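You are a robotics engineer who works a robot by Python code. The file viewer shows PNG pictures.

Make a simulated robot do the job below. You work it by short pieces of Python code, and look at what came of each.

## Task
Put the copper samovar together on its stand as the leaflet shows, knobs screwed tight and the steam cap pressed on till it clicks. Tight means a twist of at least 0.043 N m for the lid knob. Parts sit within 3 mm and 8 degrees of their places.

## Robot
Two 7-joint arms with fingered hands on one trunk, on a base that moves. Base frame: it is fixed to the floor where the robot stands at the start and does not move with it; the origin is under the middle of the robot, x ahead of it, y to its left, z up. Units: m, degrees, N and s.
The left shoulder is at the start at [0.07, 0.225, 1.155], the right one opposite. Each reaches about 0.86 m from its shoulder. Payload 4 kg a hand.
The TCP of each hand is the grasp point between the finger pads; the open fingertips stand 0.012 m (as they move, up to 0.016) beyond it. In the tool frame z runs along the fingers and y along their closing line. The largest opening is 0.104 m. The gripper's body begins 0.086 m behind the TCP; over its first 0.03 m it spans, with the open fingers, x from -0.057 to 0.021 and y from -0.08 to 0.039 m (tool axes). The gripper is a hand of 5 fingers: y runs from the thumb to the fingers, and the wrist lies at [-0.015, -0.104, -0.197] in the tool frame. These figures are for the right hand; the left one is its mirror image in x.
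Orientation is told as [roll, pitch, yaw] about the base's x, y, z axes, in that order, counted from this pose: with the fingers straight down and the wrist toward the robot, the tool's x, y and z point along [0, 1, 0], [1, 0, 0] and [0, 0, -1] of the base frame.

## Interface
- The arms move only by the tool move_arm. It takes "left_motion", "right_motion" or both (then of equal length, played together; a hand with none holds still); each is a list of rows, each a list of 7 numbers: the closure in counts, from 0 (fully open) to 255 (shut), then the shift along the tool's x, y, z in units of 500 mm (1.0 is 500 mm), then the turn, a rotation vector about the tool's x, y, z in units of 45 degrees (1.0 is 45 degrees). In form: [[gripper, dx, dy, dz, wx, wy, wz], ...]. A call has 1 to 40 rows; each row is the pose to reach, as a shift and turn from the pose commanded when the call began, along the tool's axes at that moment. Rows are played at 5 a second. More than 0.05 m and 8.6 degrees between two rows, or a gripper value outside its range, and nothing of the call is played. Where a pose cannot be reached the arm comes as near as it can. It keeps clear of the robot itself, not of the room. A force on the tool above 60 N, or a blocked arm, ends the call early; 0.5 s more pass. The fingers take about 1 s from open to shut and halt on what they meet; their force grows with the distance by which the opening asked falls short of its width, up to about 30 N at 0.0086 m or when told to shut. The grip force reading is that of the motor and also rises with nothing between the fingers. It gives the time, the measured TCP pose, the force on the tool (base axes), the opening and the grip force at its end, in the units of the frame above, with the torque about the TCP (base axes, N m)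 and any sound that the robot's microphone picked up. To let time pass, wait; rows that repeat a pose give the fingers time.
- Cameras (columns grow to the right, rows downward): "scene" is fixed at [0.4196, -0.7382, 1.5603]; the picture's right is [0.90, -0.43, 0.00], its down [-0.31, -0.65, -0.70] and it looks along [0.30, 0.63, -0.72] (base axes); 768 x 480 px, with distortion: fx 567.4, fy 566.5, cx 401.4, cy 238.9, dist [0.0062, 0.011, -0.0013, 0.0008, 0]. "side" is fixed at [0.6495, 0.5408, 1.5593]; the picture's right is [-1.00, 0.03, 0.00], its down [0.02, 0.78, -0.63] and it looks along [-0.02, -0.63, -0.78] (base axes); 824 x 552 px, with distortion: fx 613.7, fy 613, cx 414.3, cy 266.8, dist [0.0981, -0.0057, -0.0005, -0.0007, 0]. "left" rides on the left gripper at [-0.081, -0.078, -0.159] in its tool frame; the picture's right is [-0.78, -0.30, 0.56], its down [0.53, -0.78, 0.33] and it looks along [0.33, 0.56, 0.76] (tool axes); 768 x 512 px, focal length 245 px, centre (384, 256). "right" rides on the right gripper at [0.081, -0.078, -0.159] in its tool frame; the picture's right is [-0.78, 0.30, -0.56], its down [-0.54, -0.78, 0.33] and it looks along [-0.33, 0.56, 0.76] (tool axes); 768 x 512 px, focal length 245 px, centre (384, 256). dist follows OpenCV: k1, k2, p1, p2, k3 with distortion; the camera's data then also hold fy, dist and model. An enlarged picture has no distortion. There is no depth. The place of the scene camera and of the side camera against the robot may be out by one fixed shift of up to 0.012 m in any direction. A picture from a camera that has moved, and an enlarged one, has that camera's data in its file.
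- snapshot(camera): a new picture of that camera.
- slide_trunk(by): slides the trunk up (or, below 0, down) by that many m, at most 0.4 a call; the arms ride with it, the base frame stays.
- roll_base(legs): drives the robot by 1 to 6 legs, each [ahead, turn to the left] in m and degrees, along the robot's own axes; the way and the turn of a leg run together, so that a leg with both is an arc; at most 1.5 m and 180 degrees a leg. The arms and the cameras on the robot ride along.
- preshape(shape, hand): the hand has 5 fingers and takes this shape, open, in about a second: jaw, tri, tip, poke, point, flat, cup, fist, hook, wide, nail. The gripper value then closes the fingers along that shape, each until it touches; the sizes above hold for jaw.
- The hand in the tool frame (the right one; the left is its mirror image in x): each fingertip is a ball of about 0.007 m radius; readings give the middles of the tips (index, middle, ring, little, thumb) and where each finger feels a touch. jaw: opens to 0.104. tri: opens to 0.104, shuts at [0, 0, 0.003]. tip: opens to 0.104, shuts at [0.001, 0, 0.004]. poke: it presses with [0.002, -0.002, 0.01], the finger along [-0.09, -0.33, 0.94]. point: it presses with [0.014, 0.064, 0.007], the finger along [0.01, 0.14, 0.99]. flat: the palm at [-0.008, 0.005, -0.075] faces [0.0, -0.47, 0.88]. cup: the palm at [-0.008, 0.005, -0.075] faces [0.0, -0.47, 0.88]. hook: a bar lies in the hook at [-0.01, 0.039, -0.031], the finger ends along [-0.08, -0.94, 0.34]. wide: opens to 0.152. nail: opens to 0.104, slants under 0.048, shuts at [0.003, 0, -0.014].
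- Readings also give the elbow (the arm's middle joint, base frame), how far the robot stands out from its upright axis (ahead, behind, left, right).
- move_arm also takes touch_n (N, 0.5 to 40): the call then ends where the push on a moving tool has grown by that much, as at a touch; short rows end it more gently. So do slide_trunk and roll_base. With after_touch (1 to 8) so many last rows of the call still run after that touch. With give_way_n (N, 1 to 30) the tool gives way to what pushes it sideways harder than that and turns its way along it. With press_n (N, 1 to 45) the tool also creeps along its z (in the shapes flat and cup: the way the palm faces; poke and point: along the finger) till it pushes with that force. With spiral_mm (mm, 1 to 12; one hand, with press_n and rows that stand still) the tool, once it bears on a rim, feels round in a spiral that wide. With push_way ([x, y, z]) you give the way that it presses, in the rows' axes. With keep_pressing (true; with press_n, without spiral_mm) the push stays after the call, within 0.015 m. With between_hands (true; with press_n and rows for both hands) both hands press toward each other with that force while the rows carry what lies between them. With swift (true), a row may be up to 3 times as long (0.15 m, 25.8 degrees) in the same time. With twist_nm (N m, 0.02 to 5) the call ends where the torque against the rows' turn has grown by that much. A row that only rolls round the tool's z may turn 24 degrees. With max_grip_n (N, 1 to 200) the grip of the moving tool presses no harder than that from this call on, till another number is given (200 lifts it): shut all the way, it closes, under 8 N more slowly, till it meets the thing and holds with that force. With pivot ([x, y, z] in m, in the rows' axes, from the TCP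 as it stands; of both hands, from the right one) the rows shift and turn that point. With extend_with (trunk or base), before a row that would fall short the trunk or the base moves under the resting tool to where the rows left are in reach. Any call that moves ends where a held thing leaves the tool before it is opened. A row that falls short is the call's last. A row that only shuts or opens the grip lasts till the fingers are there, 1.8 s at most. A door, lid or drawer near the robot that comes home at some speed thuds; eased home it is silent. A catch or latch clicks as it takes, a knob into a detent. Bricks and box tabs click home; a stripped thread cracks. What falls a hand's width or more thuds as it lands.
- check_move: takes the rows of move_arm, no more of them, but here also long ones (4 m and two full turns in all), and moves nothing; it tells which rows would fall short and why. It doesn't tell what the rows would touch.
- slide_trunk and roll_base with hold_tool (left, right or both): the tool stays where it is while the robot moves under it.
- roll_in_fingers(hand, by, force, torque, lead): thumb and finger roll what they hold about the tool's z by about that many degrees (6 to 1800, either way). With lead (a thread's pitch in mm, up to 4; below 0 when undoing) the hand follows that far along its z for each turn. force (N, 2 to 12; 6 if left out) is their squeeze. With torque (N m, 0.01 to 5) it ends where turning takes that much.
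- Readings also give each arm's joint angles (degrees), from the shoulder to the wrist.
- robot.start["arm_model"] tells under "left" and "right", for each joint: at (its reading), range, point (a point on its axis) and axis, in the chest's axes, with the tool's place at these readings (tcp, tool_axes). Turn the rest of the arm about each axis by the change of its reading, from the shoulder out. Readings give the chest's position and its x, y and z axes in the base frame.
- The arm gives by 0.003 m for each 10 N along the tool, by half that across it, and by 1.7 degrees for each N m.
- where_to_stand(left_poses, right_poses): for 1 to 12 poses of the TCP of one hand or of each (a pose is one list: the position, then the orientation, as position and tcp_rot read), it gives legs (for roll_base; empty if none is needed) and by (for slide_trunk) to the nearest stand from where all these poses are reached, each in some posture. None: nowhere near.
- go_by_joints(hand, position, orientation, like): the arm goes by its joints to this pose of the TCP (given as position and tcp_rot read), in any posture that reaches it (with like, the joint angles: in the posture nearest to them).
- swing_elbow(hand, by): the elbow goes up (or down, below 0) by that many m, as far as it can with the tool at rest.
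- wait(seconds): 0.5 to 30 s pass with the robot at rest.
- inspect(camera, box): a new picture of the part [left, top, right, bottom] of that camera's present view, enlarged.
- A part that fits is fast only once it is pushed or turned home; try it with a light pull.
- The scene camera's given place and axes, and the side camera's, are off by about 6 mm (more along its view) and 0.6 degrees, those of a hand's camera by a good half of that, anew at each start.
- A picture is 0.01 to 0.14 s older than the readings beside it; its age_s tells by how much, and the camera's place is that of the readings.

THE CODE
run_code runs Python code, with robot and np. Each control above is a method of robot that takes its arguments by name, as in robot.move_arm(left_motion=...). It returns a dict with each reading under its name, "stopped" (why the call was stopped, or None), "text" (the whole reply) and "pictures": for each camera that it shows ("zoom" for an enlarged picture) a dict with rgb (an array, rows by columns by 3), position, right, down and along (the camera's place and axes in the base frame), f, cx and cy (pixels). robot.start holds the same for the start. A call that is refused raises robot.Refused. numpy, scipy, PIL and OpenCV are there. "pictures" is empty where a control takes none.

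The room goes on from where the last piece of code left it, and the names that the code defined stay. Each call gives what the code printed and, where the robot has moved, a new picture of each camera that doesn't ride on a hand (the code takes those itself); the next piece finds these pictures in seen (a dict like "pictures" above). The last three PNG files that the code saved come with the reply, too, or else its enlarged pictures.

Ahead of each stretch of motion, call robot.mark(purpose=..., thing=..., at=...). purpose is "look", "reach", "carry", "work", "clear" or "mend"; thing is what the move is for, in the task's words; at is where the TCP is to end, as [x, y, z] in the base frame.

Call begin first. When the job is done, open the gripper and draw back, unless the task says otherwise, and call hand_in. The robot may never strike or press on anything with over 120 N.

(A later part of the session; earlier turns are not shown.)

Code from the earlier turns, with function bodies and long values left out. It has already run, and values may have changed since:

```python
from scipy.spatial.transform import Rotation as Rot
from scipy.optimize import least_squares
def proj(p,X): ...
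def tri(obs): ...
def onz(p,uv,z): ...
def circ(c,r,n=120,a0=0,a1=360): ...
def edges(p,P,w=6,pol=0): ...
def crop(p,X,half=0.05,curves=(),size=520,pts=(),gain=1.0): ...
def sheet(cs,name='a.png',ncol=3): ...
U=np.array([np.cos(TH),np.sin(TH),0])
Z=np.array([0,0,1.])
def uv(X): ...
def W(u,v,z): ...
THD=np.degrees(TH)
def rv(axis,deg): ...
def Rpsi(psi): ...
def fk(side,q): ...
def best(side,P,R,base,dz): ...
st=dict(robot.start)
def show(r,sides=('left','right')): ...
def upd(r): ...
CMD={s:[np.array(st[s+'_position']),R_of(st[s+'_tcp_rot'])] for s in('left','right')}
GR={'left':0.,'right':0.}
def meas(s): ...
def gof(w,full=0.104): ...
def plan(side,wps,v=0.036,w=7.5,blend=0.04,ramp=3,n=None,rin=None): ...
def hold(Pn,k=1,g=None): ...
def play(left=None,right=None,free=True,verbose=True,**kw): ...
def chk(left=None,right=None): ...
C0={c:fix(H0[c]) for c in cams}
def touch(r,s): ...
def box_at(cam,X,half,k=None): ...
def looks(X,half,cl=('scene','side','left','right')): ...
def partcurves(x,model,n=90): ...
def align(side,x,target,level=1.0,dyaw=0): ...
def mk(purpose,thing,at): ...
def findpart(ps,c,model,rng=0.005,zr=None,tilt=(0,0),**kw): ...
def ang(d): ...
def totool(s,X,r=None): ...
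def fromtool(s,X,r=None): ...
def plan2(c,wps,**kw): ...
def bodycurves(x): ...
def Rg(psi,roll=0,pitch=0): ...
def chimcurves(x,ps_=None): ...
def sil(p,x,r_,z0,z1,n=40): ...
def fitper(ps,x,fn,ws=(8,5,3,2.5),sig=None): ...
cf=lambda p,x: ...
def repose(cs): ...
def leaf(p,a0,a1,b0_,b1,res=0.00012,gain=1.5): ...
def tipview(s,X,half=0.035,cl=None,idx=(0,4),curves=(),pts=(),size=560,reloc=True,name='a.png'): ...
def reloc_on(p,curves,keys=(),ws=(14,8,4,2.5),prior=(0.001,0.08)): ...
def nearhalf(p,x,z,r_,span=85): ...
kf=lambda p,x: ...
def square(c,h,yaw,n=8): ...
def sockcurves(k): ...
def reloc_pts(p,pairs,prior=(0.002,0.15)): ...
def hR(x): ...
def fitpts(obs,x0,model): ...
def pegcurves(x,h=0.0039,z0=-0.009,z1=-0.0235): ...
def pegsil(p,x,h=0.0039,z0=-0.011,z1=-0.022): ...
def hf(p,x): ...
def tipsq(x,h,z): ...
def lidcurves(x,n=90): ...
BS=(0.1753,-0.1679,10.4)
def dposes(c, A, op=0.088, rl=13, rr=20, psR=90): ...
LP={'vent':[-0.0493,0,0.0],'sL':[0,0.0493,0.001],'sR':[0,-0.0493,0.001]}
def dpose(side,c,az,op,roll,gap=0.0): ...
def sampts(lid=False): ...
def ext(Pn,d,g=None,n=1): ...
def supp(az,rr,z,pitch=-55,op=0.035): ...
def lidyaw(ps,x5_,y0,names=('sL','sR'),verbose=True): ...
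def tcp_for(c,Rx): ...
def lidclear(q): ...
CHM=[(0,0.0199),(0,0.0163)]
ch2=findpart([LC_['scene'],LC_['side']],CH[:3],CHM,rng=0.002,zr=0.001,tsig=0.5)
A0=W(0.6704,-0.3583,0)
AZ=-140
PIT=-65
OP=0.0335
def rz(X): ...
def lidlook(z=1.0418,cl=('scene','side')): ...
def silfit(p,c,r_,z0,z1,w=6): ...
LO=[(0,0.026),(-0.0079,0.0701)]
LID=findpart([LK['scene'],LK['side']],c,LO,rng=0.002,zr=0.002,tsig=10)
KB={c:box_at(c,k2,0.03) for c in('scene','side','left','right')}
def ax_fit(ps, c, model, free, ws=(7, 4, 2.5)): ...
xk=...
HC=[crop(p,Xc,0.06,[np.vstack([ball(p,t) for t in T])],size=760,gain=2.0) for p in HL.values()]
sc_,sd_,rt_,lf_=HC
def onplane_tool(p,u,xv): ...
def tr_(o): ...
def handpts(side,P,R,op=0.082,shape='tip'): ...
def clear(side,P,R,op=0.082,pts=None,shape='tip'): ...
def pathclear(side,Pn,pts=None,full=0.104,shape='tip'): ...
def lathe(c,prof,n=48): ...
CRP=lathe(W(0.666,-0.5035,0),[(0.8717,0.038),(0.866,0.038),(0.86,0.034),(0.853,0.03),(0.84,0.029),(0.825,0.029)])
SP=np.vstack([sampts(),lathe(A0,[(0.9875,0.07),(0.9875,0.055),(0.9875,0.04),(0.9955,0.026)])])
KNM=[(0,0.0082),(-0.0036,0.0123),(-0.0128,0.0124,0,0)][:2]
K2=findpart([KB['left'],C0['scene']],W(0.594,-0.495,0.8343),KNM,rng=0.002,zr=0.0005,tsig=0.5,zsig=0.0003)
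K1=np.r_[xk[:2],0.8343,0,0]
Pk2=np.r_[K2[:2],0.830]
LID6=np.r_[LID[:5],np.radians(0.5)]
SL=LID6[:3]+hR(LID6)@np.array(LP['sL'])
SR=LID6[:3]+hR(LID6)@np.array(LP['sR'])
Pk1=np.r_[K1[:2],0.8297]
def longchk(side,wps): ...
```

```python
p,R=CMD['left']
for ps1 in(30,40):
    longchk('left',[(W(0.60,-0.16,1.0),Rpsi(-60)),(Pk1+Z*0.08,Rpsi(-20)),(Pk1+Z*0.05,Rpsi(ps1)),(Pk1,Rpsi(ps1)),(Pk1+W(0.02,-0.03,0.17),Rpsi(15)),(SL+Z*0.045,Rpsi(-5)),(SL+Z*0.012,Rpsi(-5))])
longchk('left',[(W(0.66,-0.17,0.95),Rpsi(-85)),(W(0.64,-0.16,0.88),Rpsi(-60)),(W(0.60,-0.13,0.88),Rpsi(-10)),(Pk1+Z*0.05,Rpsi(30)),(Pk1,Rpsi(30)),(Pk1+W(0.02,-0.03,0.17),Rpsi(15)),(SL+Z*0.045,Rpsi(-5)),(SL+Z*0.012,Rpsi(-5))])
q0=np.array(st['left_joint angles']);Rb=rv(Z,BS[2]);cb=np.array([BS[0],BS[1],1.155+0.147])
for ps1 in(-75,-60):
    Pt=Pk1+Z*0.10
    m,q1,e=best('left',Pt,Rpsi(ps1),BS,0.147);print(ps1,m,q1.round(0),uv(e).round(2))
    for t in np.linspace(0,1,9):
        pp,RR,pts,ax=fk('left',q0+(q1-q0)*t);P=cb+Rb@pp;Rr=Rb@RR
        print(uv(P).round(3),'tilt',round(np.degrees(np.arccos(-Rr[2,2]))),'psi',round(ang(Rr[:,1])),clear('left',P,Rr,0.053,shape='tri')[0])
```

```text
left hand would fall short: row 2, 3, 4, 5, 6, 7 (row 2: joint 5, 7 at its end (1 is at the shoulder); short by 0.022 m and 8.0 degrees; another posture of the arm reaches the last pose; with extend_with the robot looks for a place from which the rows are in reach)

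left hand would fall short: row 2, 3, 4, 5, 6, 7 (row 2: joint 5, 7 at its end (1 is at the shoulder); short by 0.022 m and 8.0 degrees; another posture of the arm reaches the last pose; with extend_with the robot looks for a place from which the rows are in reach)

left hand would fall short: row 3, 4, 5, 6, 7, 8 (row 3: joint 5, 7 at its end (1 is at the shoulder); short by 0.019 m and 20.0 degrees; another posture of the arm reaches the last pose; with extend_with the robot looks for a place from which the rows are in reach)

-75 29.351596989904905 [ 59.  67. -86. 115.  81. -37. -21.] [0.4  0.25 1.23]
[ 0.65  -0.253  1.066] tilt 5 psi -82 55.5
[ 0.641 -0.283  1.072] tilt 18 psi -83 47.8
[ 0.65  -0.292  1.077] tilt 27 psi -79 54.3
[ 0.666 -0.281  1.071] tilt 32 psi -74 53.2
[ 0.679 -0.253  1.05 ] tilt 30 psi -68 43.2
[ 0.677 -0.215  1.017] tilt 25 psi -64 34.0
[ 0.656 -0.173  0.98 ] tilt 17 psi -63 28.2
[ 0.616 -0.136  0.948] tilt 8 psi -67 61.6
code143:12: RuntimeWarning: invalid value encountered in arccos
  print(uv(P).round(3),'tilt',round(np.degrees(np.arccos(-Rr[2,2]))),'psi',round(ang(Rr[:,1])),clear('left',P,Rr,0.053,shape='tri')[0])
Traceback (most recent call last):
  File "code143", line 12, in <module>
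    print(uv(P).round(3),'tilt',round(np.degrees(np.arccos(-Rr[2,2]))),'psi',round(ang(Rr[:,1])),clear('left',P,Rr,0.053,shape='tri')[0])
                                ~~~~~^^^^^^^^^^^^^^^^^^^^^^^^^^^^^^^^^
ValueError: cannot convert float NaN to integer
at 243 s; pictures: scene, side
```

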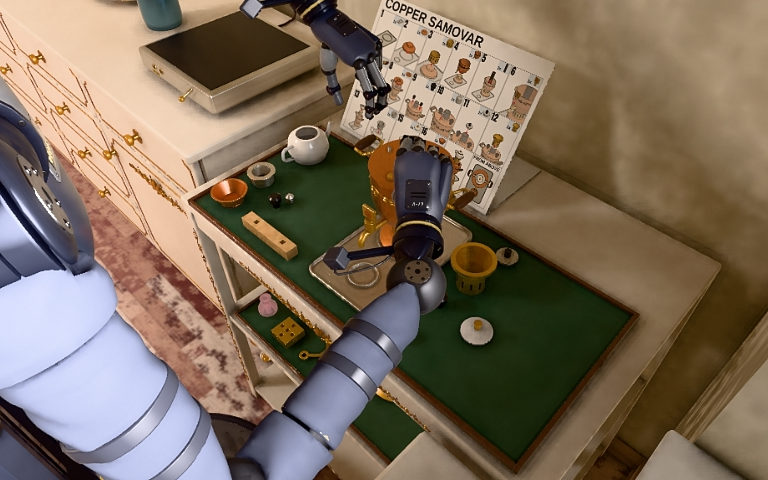

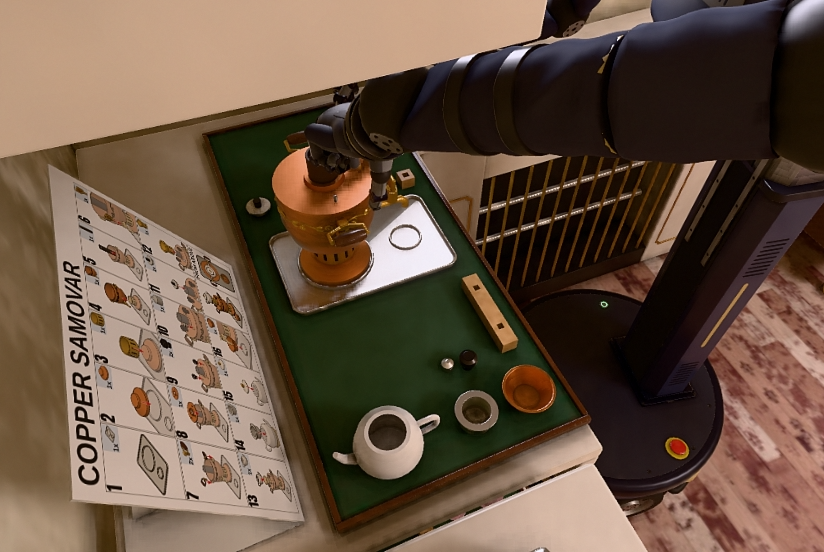

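```python
mk('reach','lid knob',Pk1)
PnL=plan('left',[(W(0.60,-0.14,1.03),Rpsi(-85),None)],ramp=2)
Pw,Rw=supp(AZ,0.135,0.995,-60,OP)
PnR=plan('right',[(supp(AZ,0.11,1.017,PIT,OP)[0],None,None),(Pw,Rw,None)],n=len(PnL),ramp=2,blend=0.015)
print(len(PnL),pathclear('right',PnR));chk(left=PnL,right=PnR)
r=play(left=PnL,right=PnR)
def jsim(side,Pt,Rt,q1=None,pts=None,op=0.053,shape='tri'):
    q0=np.array(st[side+'_joint angles']);Rb=rv(Z,BS[2]);cb=np.array([BS[0],BS[1],1.155+0.147])
    if q1 is None: m,q1,e=best(side,Pt,Rt,BS,0.147);print(m,q1.round(0),uv(e).round(2))
    for t in np.linspace(0,1,9):
        pp,RR,pts_,ax=fk(side,q0+(q1-q0)*t);P=cb+Rb@pp;Rr=Rb@RR
        print(uv(P).round(3),'tilt',round(np.degrees(np.arccos(min(1,-Rr[2,2])))),'psi',round(ang(Rr[:,1])),clear(side,P,Rr,op,pts,shape)[0])
    return q1
q1=jsim('left',Pk1+Z*0.09,Rpsi(-70))
```

```text
6 [23.4, 27.5, 37.7, 47.2, 53.9, 56.9]
check 6 rows: every row is in reach
left fingertips at the last pose, as now bent (base frame): [[0.616, 0.058, 1.026], [0.632, 0.065, 1.026], [0.628, 0.109, 1.086], [0.638, 0.115, 1.092], [0.594, 0.123, 1.027]]
right fingertips at the last pose, as now bent (base frame): [[0.703, -0.182, 1.037], [0.683, -0.237, 1.038], [0.693, -0.252, 1.039], [0.701, -0.264, 1.042], [0.691, -0.205, 0.994]]
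left meas-target mm(uvz) [ 0.5 -1.1  1.9] deg [ 0.11 -0.09  0.2 ]
right meas-target mm(uvz) [-0.5 -1.5 -0.5] deg [ 0.22  0.05 -0.25]
t 244.2 stopped: None
  left uv [ 0.6005 -0.1411  1.0319] rot [0.1, 0.1, -63.1] F [0.4, 0.0, -0.5] T [-0.02, 0.01, -0.01] open 0.0527 gf 0.0 q [109.8, 55.1, -129.4, 110.3, -61.5, 32.6, 139.6] elb [0.46 0.21 1.36]
  right uv [ 0.574  -0.4402  1.0176] rot [0.4, -60.1, 61.1] F [0.4, 0.2, 0.1] T [-0.01, -0.01, 0.0] open 0.0362 gf 0.1 q [-1.5, 30.9, -12.6, 104.6, 125.6, -32.9, -92.2] elb [ 0.1  -0.62  1.02]
  >> ["left joints allow a turn about the tool's z of: [320.0, -10.0]", "right joints allow a turn about the tool's z of: [80.0, -290.0]"]
28.630027845958963 [ 58.  67. -87. 115.  73. -35. -11.] [0.39 0.25 1.22]
[ 0.6   -0.139  1.03 ] tilt 0 psi -85 84.0
[ 0.593 -0.185  1.043] tilt 14 psi -87 73.0
[ 0.604 -0.213  1.058] tilt 25 psi -85 80.7
[ 0.626 -0.22   1.062] tilt 32 psi -79 76.9
[ 0.647 -0.209  1.05 ] tilt 33 psi -72 72.2
[ 0.657 -0.185  1.022] tilt 28 psi -66 51.0
[ 0.646 -0.155  0.984] tilt 20 psi -63 48.1
[ 0.614 -0.127  0.947] tilt 10 psi -64 71.4
[ 0.562 -0.105  0.92 ] tilt 0 psi -70 108.6
at 244 s; pictures: scene, side
```

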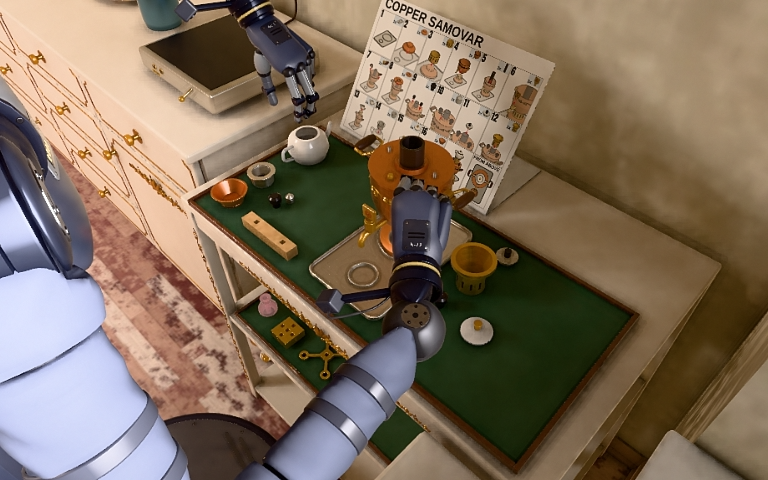

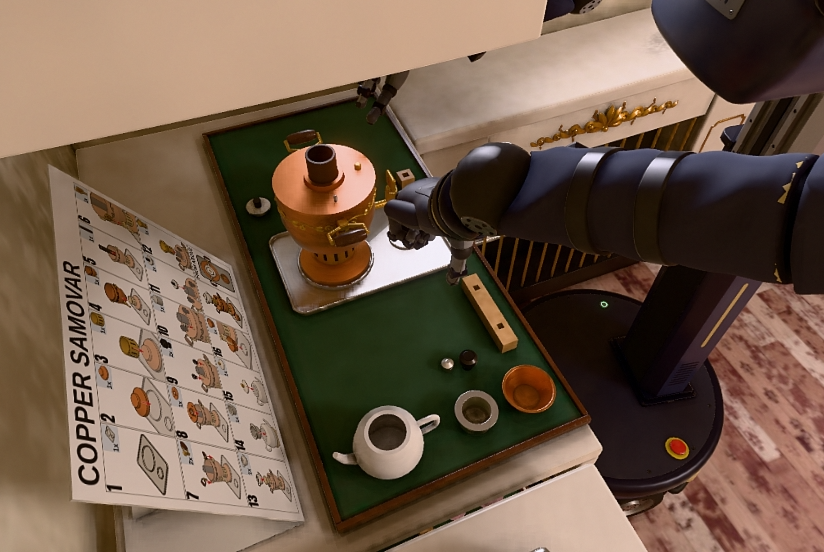

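```python
c=W(0.6704,-0.3583,0.9955);LK=looks(c,0.08,('scene','side'));ps=[LK['scene'],LK['side']]
LID=findpart(ps,c,LO,rng=0.002,zr=0.001,tsig=10)
ch3=findpart([box_at(k,ch2[:3],0.03) for k in('scene','side')],ch2[:3],CHM,rng=0.002,zr=0.001,tsig=1)
def postfit(X,r_,z0,z1,cams=('scene','side'),ps=None):
    ps=ps or [box_at(k,X,0.015) for k in cams];x=np.array(X[:2],float)
    for w in(6,3,2.5):
        cur=lambda p,x:sil(p,np.r_[x,0,0,0],r_,z0,z1,20)
        E=[[edges(p,P,w) for P in cur(p,x)] for p in ps]
        f=lambda x:np.concatenate([(((proj(p,P)-e)*n).sum(1))[ok] for p,Ep in zip(ps,E) for P,(e,n,ok) in zip(cur(p,x),Ep)])
        x=least_squares(f,x,loss='cauchy',f_scale=1.0,x_scale=0.001).x
    return np.r_[x,X[2]],ps
LID6=np.r_[LID[:5],np.radians(0.5)];cs=[]
for nm,r_ in(('sL',0.0025),('sR',0.0025),('vent',0.005)):
    X=LID6[:3]+hR(LID6)@np.array(LP[nm])
    pp=[box_at(k,X,0.015) for k in('scene','side')]
    cs+=[crop(p,X,0.012,sil(p,np.r_[X[:2],0,0,0],r_,0.9874,X[2],10)+[circ(X,r_,30)],size=400,gain=1.8) for p in pp]
    print(nm,uv(X).round(4))
sheet(cs,'a.png',2)
Pt=Pk1+Z*0.09
r=upd(robot.go_by_joints(hand='left',position=[float(a) for a in Pt],orientation=[0,0,THD-70],like=[float(a) for a in q1]));show(r)
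CMD['left']=list(meas('left'))
r=upd(robot.preshape(shape='tip',hand='left'));GR['left']=0
```

```text
fit uvz [ 0.6696 -0.358   0.9955] tilt about u,v deg [0.09 0.09] inl 0.88 320
fit uvz [ 0.6699 -0.3588  1.0297] tilt about u,v deg [-0.07  0.19] inl 0.71 358
sL [ 0.6692 -0.3087  0.9966]
sR [ 0.6701 -0.4073  0.9964]
vent [ 0.6203 -0.3585  0.9956]
t 247.8 stopped: None
  left uv [ 0.5626 -0.1057  0.9193] rot [0.2, 0.0, -48.2] F [0.5, -0.2, -0.3] T [0.01, -0.03, -0.05] open 0.0527 gf 0.1 q [55.9, 67.0, -85.2, 115.8, 72.0, -35.5, -10.3] elb [0.39 0.25 1.22]
  right uv [ 0.5743 -0.44    1.0175] rot [0.4, -60.1, 61.1] F [-0.6, -0.2, -0.1] T [0.02, 0.0, 0.0] open 0.0362 gf 0.1 q [-1.3, 31.4, -13.1, 104.8, 126.2, -32.4, -92.2] elb [ 0.1  -0.62  1.02]
at 249 s; pictures: scene, side, a.png
```

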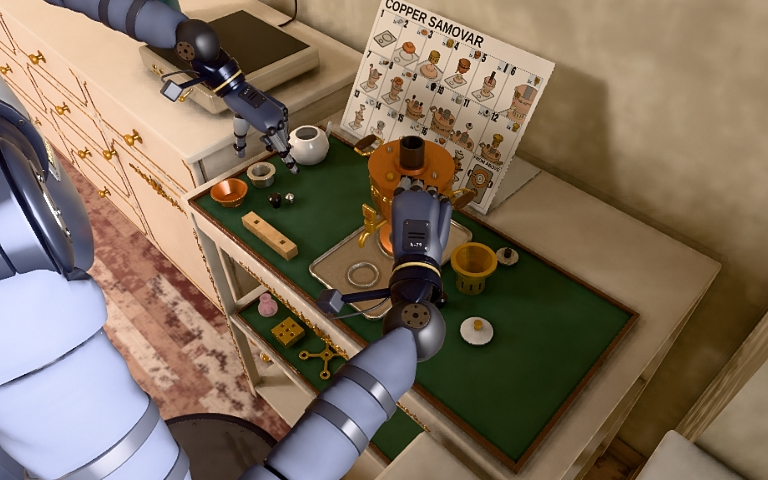

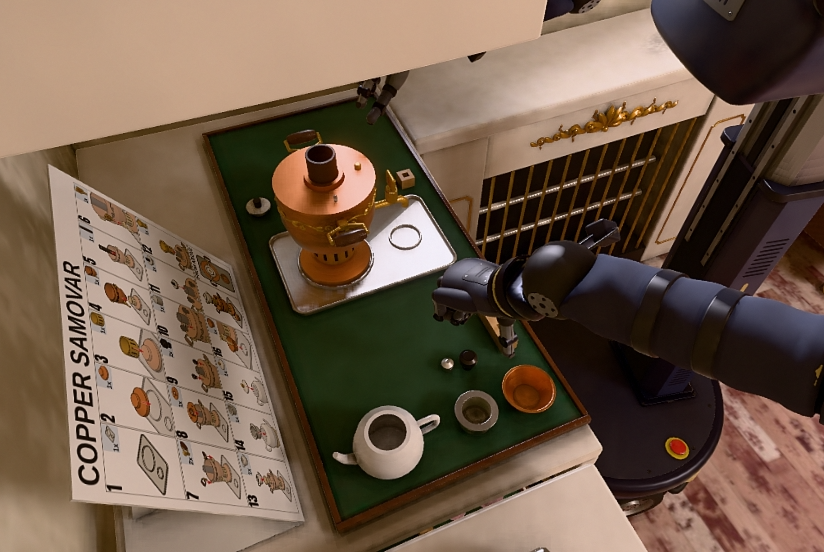

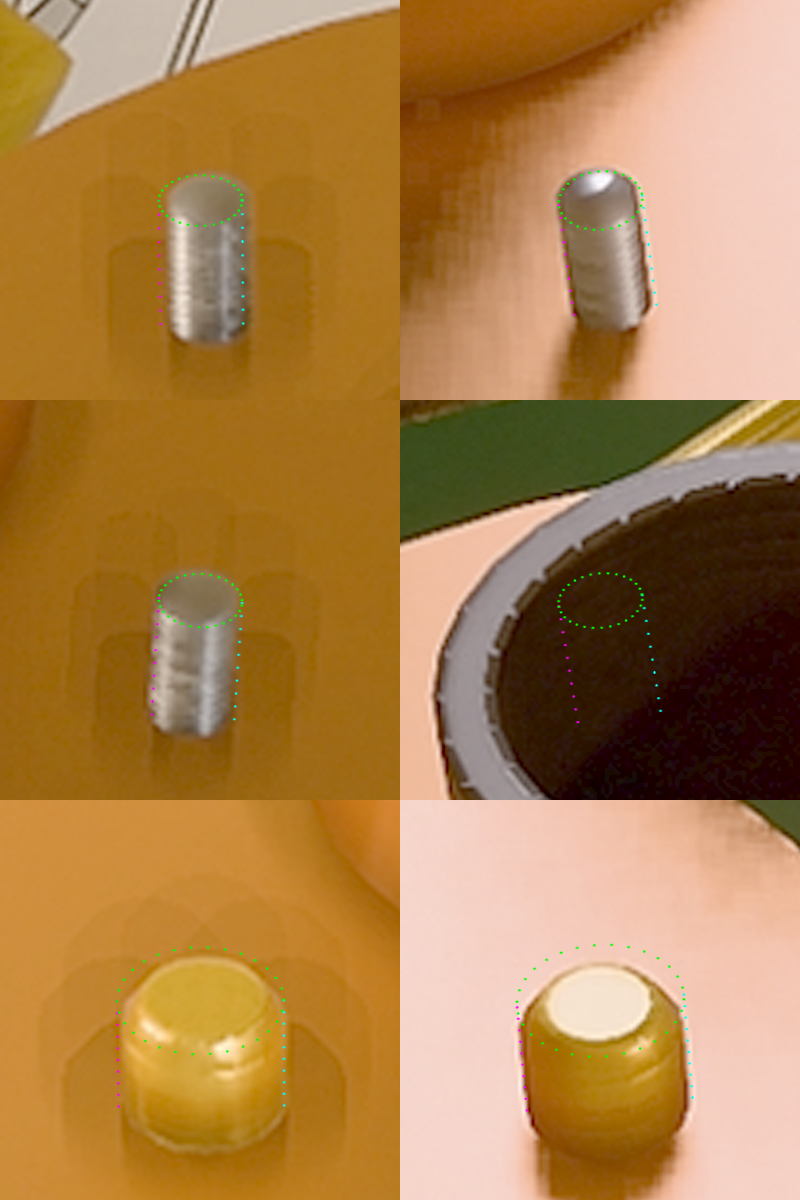

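```python
SL=W(0.6694,-0.3090,0.9966);SR=W(0.6699,-0.4072,0.9965);VENT=W(0.6204,-0.3586,0.9956)
Rk=Rg(-70,0,-0.8);g=gof(0.038)
Pn=plan('left',[(Pk1+Z*0.04,Rk,g),(Pk1,Rk,g)],v=0.02,ramp=2,blend=0.005)
Pn[:,6]=np.maximum(Pn[:,6],np.minimum(g,np.arange(1,len(Pn)+1)*50))
print(len(Pn))
r=play(left=hold(Pn,1))
LK,cs=tipview('left',np.r_[K1[:2],0.826],half=0.035,cl=('scene','side','left'),idx=(0,4),curves=partcurves(K1,KNM),size=600)
print(np.array([totool('left',np.r_[K1[:2],0.826])]).round(4),r['left_fingertips'])
```

```text
7
left meas-target mm(uvz) [-1.  1.  0.] deg [ 0.12  0.26 -0.  ]
t 250.6 stopped: None
  left uv [ 0.5614 -0.1041  0.8297] rot [-0.2, -0.6, -48.3] F [0.1, 0.1, -0.7] T [-0.05, 0.02, 0.01] open 0.0392 gf 0.1 q [47.5, 60.5, -88.1, 103.8, 70.2, -25.2, -16.2] elb [0.4  0.23 1.18]
  >> ["left joints allow a turn about the tool's z of: [0.0, 0.0]"]
[[0.0006 0.0012 0.0037]] [[-0.0002, 0.0266, 0.0038], [0.0089, -0.0033, -0.0474], [0.0257, -0.0068, -0.0546], [0.0359, -0.0082, -0.0617], [0.0002, -0.027, 0.0028]]
at 251 s; pictures: scene, side, a.png
```

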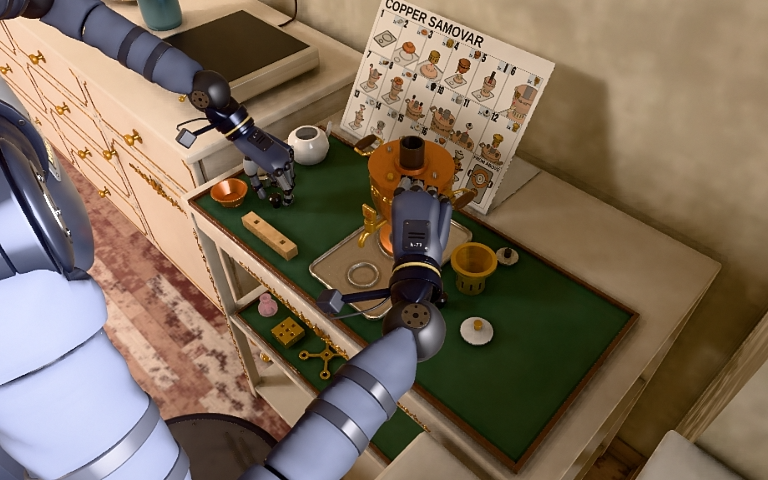

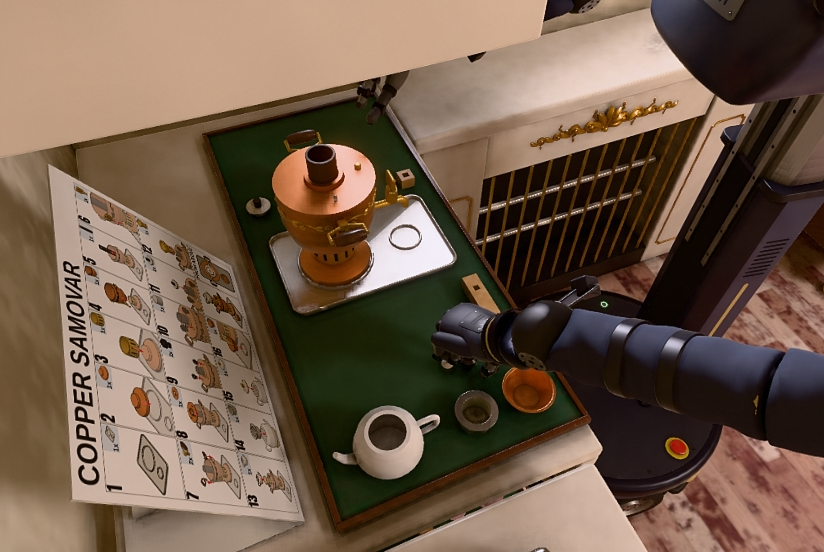

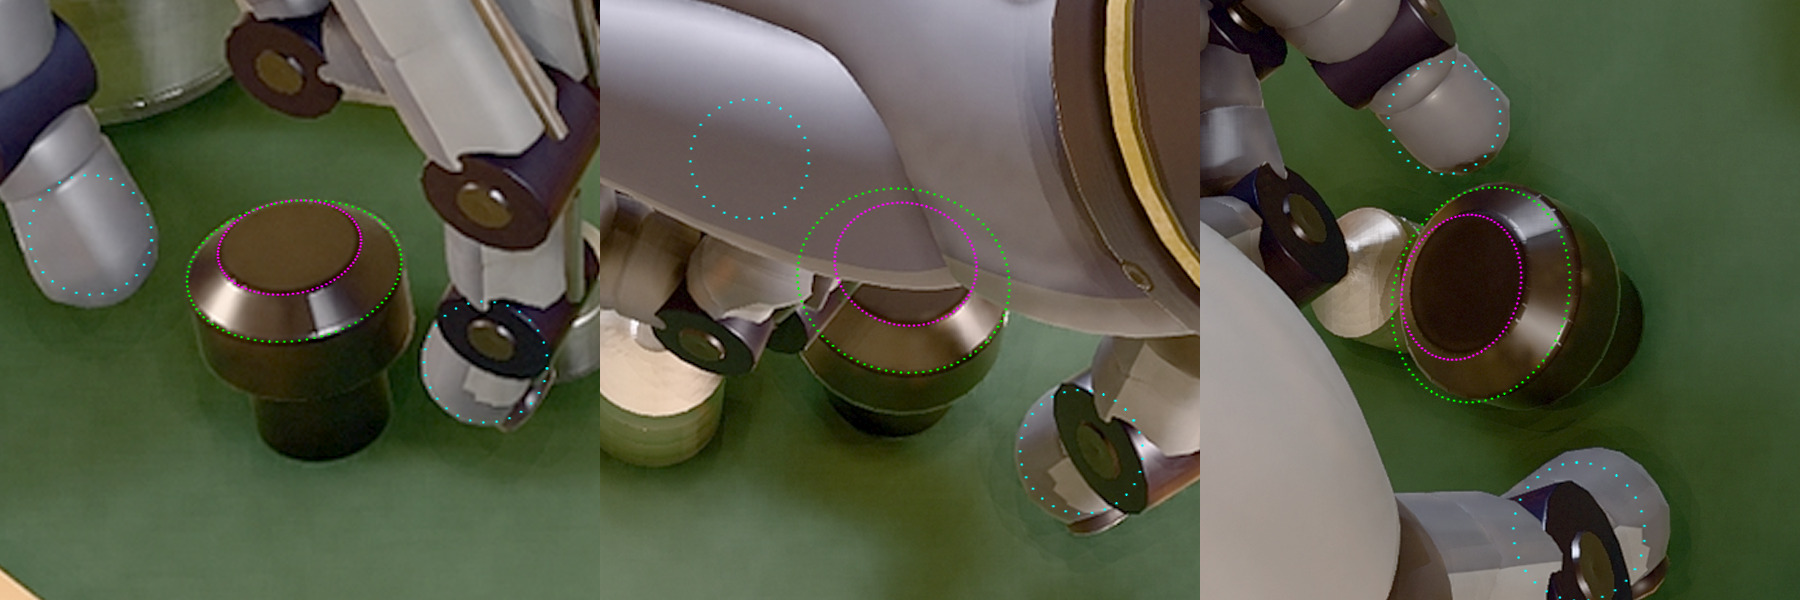

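```python
p,R=CMD['left']
Pn=plan('left',[(p+R@np.array([0.0003,0.0008,0]),None,None)],n=1,ramp=0)
Pn=hold(hold(Pn,1,255),1)
r=play(left=Pn,max_grip_n=9);touch(r,'left')
assert r['left_gripper_force']>6
KA={c:box_at(c,K1[:3],0.03) for c in('scene','side')}
k1b=findpart(list(KA.values()),K1[:3],KNM,rng=0.002,zr=0.0005,tsig=2)
koff=totool('left',k1b[:3]);print('knob top in tool',(koff*1000).round(1))
Rs_=Rg(-10,0,-0.8)
KH=0.0262
Ph=SL+Z*(KH+0.006)-Rs_@koff
mk('carry','lid knob',Ph)
p,R=CMD['left']
Pn=plan('left',[(p+Z*0.05,None,None),(W(0.61,-0.17,1.0),Rg(-40,0,-0.8),None),(Ph+W(-0.005,0.03,0.03),Rs_,None),(Ph+Z*0.012,Rs_,None),(Ph,Rs_,None)],blend=0.03)
print(len(Pn),pathclear('left',Pn));rr_=chk(left=Pn)
if 'every row' in rr_['text']:
    r=play(left=Pn)
    c=fromtool('left',koff)
    LK=looks(c-Z*0.018,0.035,('scene','side','left','right'))
    sheet([crop(p,c-Z*0.018,0.035,partcurves(np.r_[c,0,0],KNM+[(-KH,0.008)])+[circ(SL,0.0025,20)],size=700,gain=2) for p in LK.values()],'a.png',2)
```

```text
left meas-target mm(uvz) [0.3 1.8 0.8] deg [0.08 0.17 0.1 ]
t 252.3 stopped: None
  left uv [ 0.5629 -0.1037  0.8305] rot [-0.2, -0.6, -48.2] F [-1.1, 0.5, 0.2] T [-0.01, -0.01, -0.02] open 0.0205 gf 9.1 q [47.6, 60.3, -88.1, 103.6, 70.2, -25.2, -16.2] elb [0.4  0.23 1.18]
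  >> ["left joints allow a turn about the tool's z of: [0.0, 0.0]"]
   left_mean force: [0.15, -0.17, 0.0]
   left_fingertips: [[-0.0003, 0.0168, 0.0042], [0.0095, -0.0044, -0.0512], [0.0248, -0.007, -0.0596], [0.0357, -0.008, -0.065], [0.0001, -0.0182, 0.0032]]
   left_touch: [[-0.0009, 0.0124, 0.004], -, -, -, [-0.0003, -0.0133, 0.0024]]
fit uvz [ 0.5624 -0.1053  0.8347] tilt about u,v deg [0.27 1.73] inl 0.77 290
knob top in tool [-1.   1.4 -4.2]
14 [131.7, 127.0, 119.8, 102.5, 80.8, 67.0, 58.5, 44.5, 36.6, 41.4, 52.0, 36.2, 23.4, 21.3]
check 14 rows: every row is in reach
left fingertips at the last pose, as now bent (base frame): [[0.751, -0.036, 1.021], [0.728, -0.031, 1.076], [0.722, -0.016, 1.084], [0.718, -0.006, 1.09], [0.717, -0.043, 1.022]]
left meas-target mm(uvz) [-0.1 -0.7  0.5] deg [-0.16  0.23 -0.4 ]
t 255.6 stopped: None
  left uv [ 0.6682 -0.3085  1.0251] rot [-0.2, -0.6, 11.3] F [0.8, 1.0, 0.0] T [-0.04, 0.04, 0.0] open 0.0206 gf 9.2 q [64.8, 21.3, -73.1, 99.3, 32.0, -88.3, 71.0] elb [0.51 0.03 1.17]
  >> ["left joints allow a turn about the tool's z of: [170.0, -140.0]"]
at 256 s; pictures: scene, side, a.png
```

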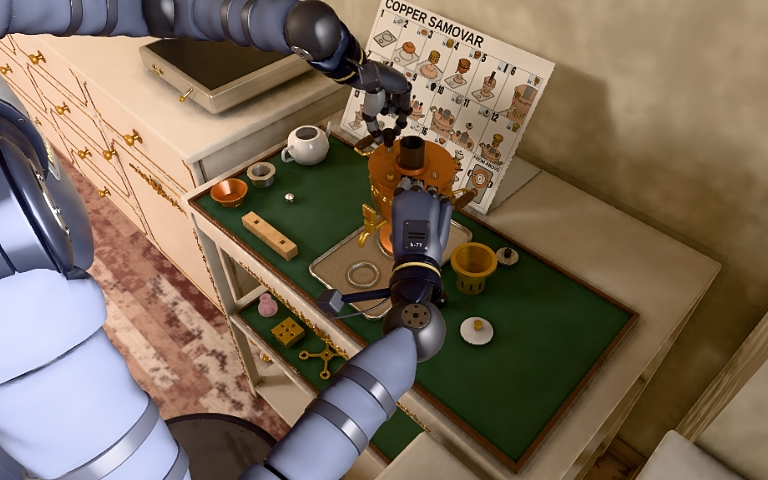

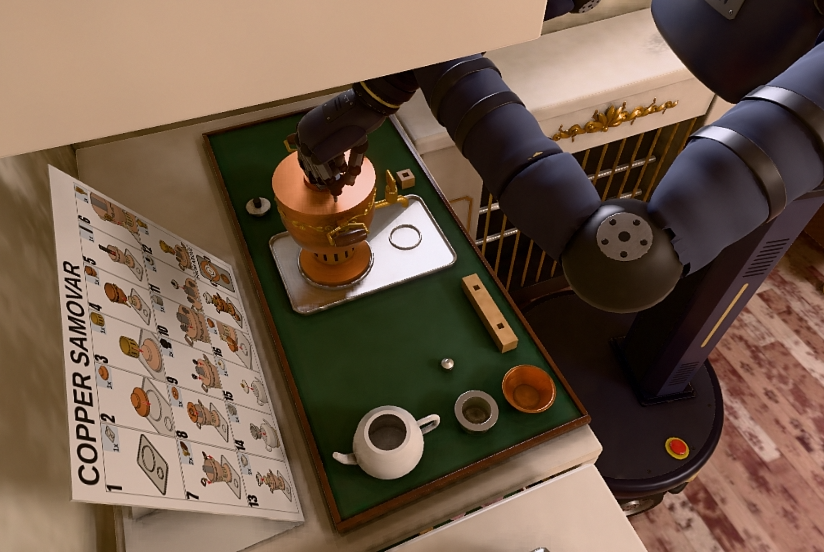

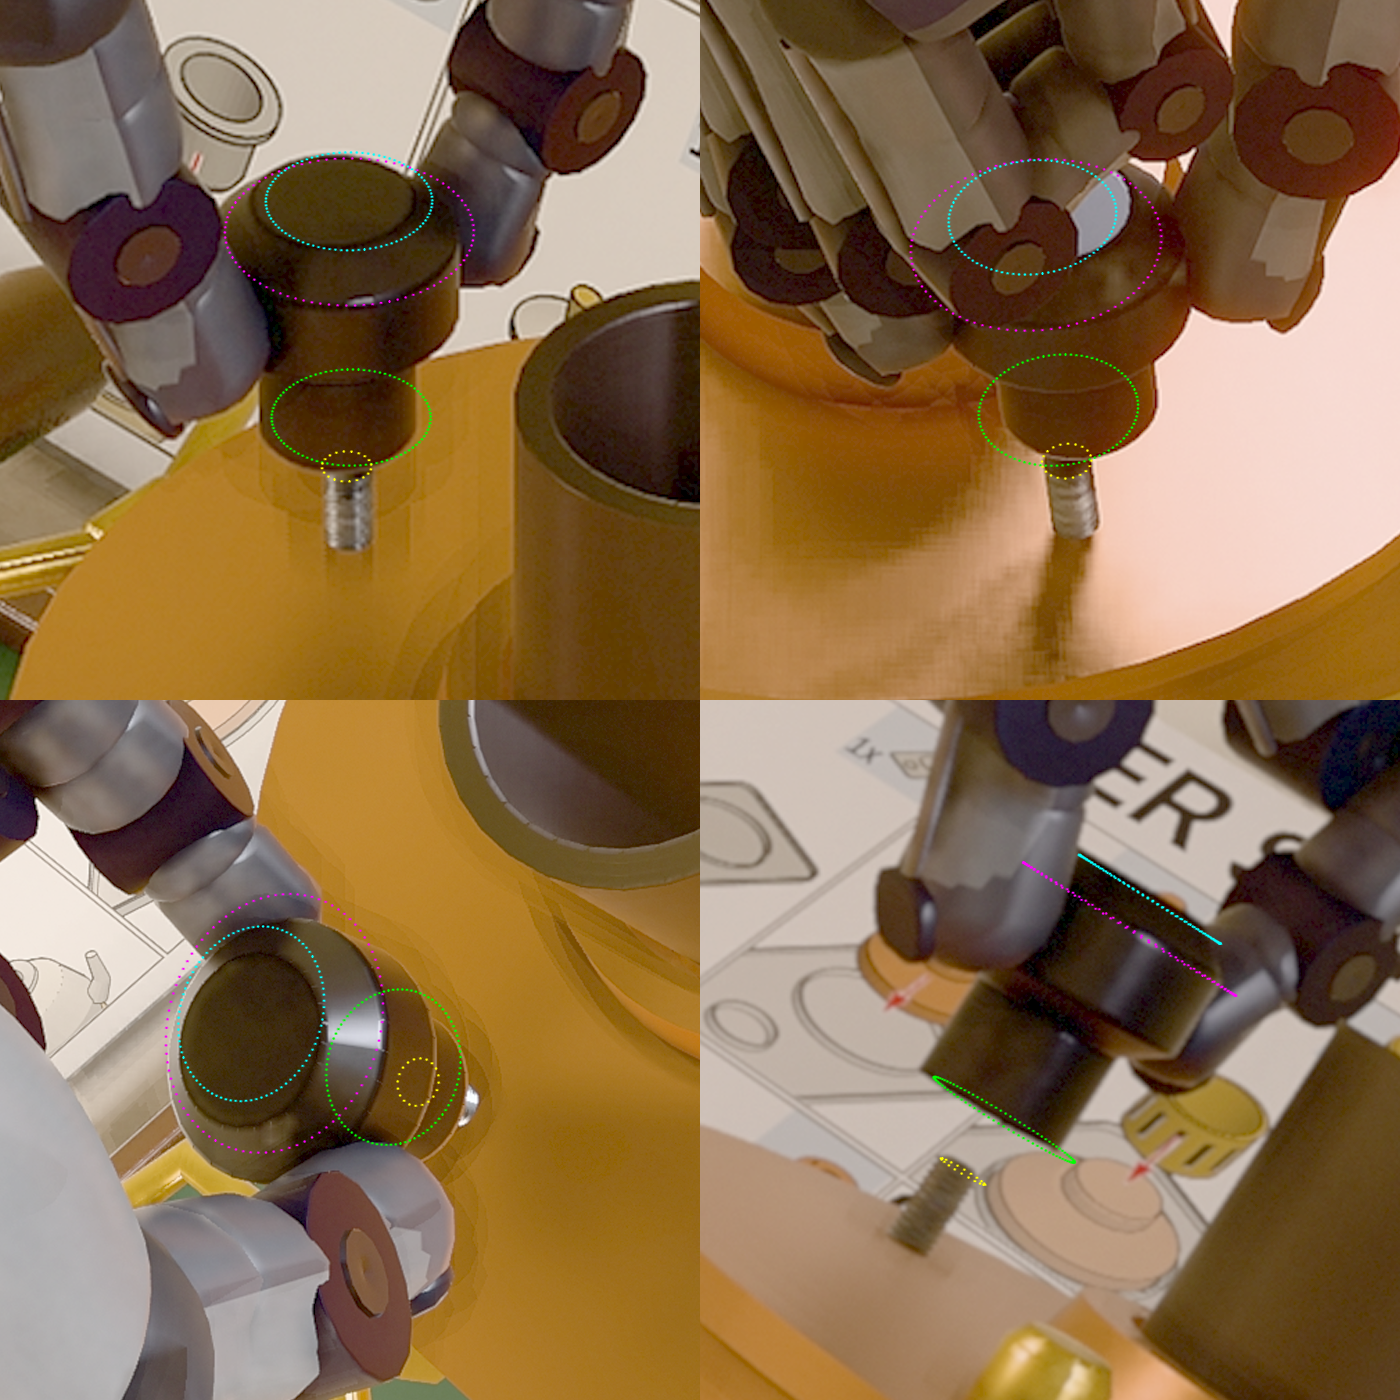

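```python
def knobc(p,x):
    # x: bottom centre + tilt
    R=Rot.from_rotvec([x[3],x[4],0]).as_matrix();a=np.degrees(np.arctan2(p['position'][1]-x[1],p['position'][0]-x[0]))
    o=sil(p,x,0.0079,0.0005,0.005,12)+[circ([0,0,0],0.0079,40,a-80,a+80)@R.T+x[:3],circ([0,0,KH],0.0082,50)@R.T+x[:3],circ([0,0,KH-0.0128],0.0124,30,a-40,a+40)@R.T+x[:3],circ([0,0,KH-0.0036],0.0123,50,a+100,a+260)@R.T+x[:3]]
    return o
def fitper2(ps,x,fn,ws=(14,8,4,2.5),sig=(0.01,0.01,0.003,0.05,0.05)):
    x=np.array(x,float);x0=x.copy();sig=np.array(sig)
    for w in ws:
        E=[[edges(p,P,w) for P in fn(p,x)] for p in ps]
        def f(x): return np.r_[np.concatenate([(((proj(p,P)-e)*n).sum(1))[ok] for p,Ep in zip(ps,E) for P,(e,n,ok) in zip(fn(p,x),Ep)]),np.tile((x-x0)/sig*0.2,25)]
        x=least_squares(f,x,loss='cauchy',f_scale=1.0,x_scale=0.001).x
    rr=f(x)[:-25*len(x)]
    print('fit',uv(x[:3]).round(4),'tilt',np.degrees(uv([x[3],x[4],0]))[:2].round(1),'inl',(np.abs(rr)<1.5).mean().round(2))
    return x
kb=fitper2([LK['scene'],LK['side']],np.r_[c-Z*KH-U*0.0017,0,0],knobc)
print('off to stud mm',(uv(kb[:3]-SL)*1000).round(1))
sheet([crop(p,kb[:3]+Z*0.008,0.024,knobc(p,kb)+[circ(SL,0.0025,20)],size=700,gain=2) for p in(LK['scene'],LK['side'])],'a.png',2)
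```

```text
fit [ 0.6671 -0.3099  1.0037] tilt [-1.3  1.5] inl 0.77
off to stud mm [-2.3 -0.9  7.1]
at 256 s; pictures: a.png
```

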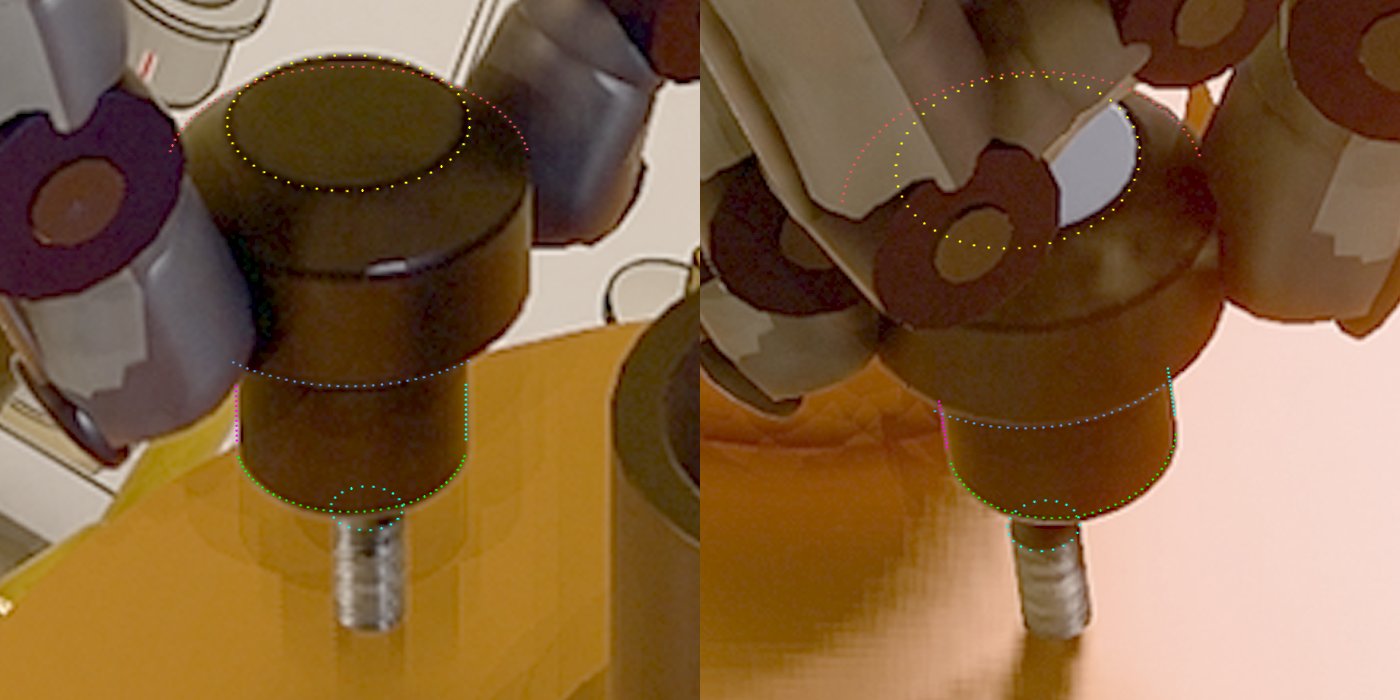

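```python
P,R=align('left',kb,SL+Z*0.0015,level=0.4)
r=play(left=hold(plan('left',[(P,R,None)],n=3,ramp=0),1))
def knoblook(guess,cams=('scene','side'),ws=(14,8,4,2.5),target=None,show_=True):
    LK=looks(guess[:3]+Z*0.008,0.03,cams);kb=fitper2(list(LK.values()),guess,knobc,ws=ws)
    target=SL if target is None else target
    print('off to stud mm',(uv(kb[:3]-target)*1000).round(1))
    if show_: sheet([crop(p,kb[:3]+Z*0.008,0.026,knobc(p,kb)+[circ(target,0.0025,20)],size=640,gain=2) for p in LK.values()],'a.png',len(cams))
    return kb,LK
kb,LK=knoblook(np.r_[SL+Z*0.0015,kb[3:]*0.6])
```

```text
left meas-target mm(uvz) [ 0.   0.2 -0. ] deg [0.06 0.   0.25]
t 256.5 stopped: None
  left uv [ 0.6703 -0.3072  1.0192] rot [0.6, -1.2, 11.8] F [-0.4, 0.4, -0.9] T [0.02, -0.01, -0.01] open 0.0206 gf 8.7 q [64.4, 21.0, -73.8, 98.8, 30.5, -88.2, 71.3] elb [0.51 0.03 1.17]
  >> ["left joints allow a turn about the tool's z of: [170.0, -130.0]"]
fit [ 0.6699 -0.3083  0.9984] tilt [-0.7  0.8] inl 0.79
off to stud mm [0.5 0.7 1.8]
at 257 s; pictures: scene, side, a.png
```

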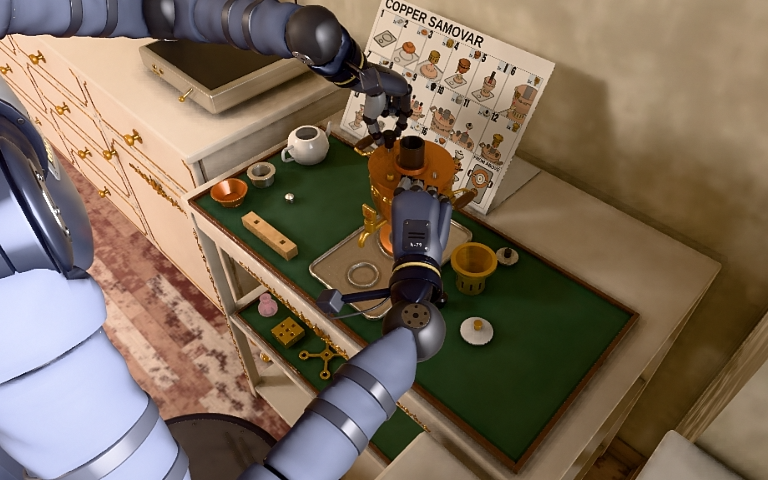

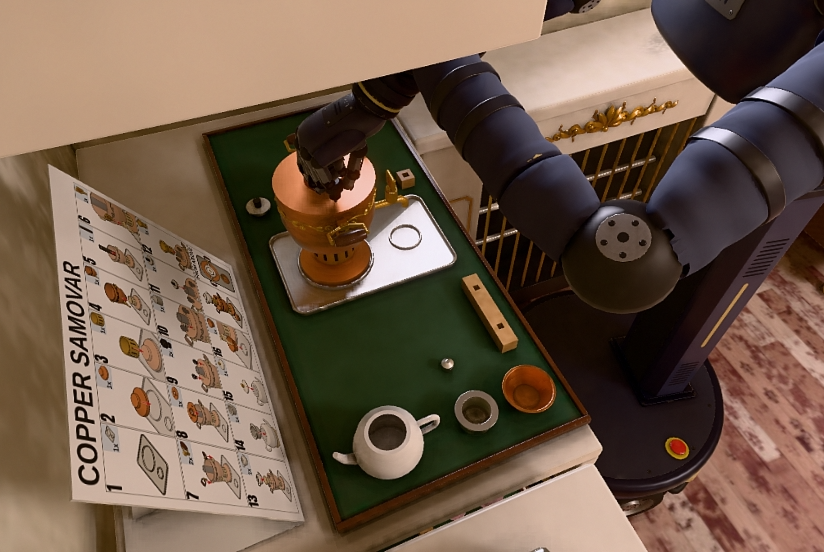

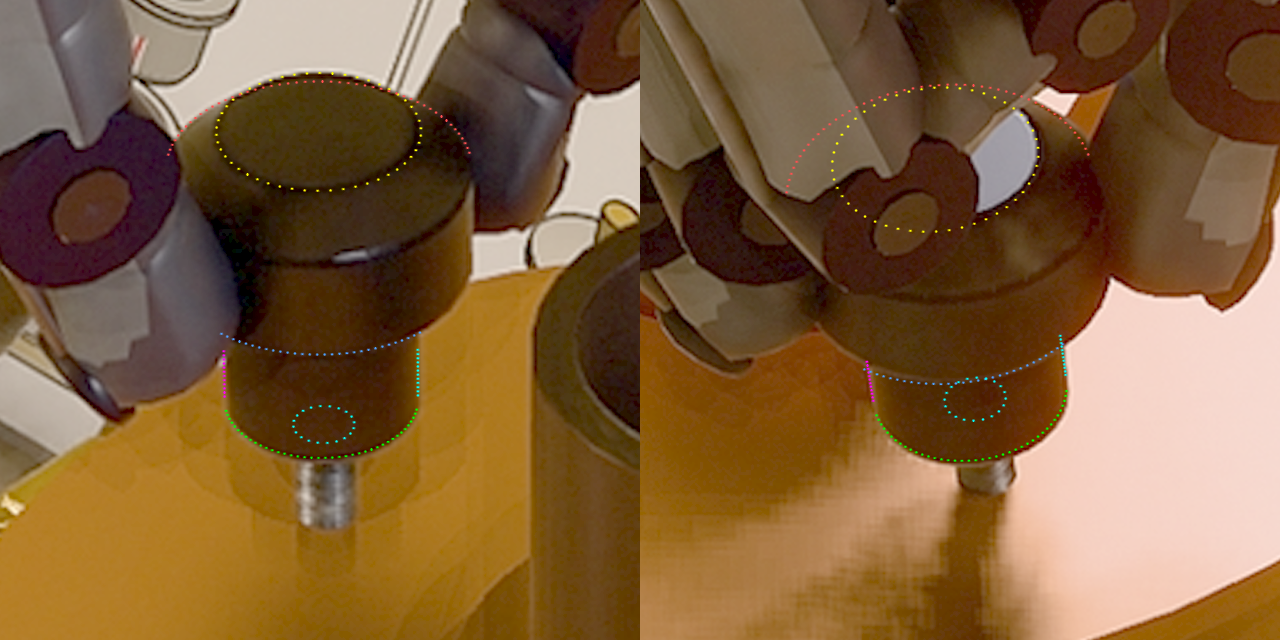

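```python
p,R=CMD['left'];d=W(-0.0005,-0.0006,0)
Pn=np.vstack([plan('left',[(p+d-Z*0.0006,None,None)],n=1,ramp=0)]*1)
Pn=ext(Pn,-Z*0.0096,None,8)
r=play(left=Pn,touch_n=2.0,free=False);touch(r,'left')
kb,LK=knoblook(np.r_[fromtool('left',koff)-Z*KH-U*0.0008,kb[3:]],ws=(18,10,5,2.5))
```

```text
left meas-target mm(uvz) [-1.1 -0.7  2.9] deg [0.04 0.   0.16]
t 258.7 stopped: stopped in row 9 (left hand): the force on the tool changed by as much as was asked; the commanded pose now lies on the row's line, as far along as the tool got
  left uv [ 0.6687 -0.3086  1.0119] rot [0.6, -1.2, 11.8] F [-0.3, 0.7, -0.2] T [0.02, 0.03, 0.04] open 0.0206 gf 8.9 q [63.7, 20.9, -74.1, 98.4, 29.8, -87.6, 71.5] elb [0.52 0.03 1.17]
  >> ["left joints allow a turn about the tool's z of: [160.0, -130.0]", "stopped in row 9 (left hand): the force on the tool changed by as much as was asked; the commanded pose now lies on the row's line, as far along as the tool got"]
   left_fingertips: [[-0.0016, 0.0166, 0.004], [0.0073, -0.0019, -0.0578], [0.0253, -0.0046, -0.0648], [0.0366, -0.0048, -0.0705], [-0.0008, -0.0187, 0.0038]]
   left_touch: [[0.0006, 0.0122, 0.0049], -, -, -, [-0.0022, -0.0117, 0.0025]]
fit [ 0.6689 -0.3092  0.9904] tilt [-0.7  1.1] inl 0.82
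off to stud mm [-0.5 -0.2 -6.2]
at 259 s; pictures: scene, side, a.png
```

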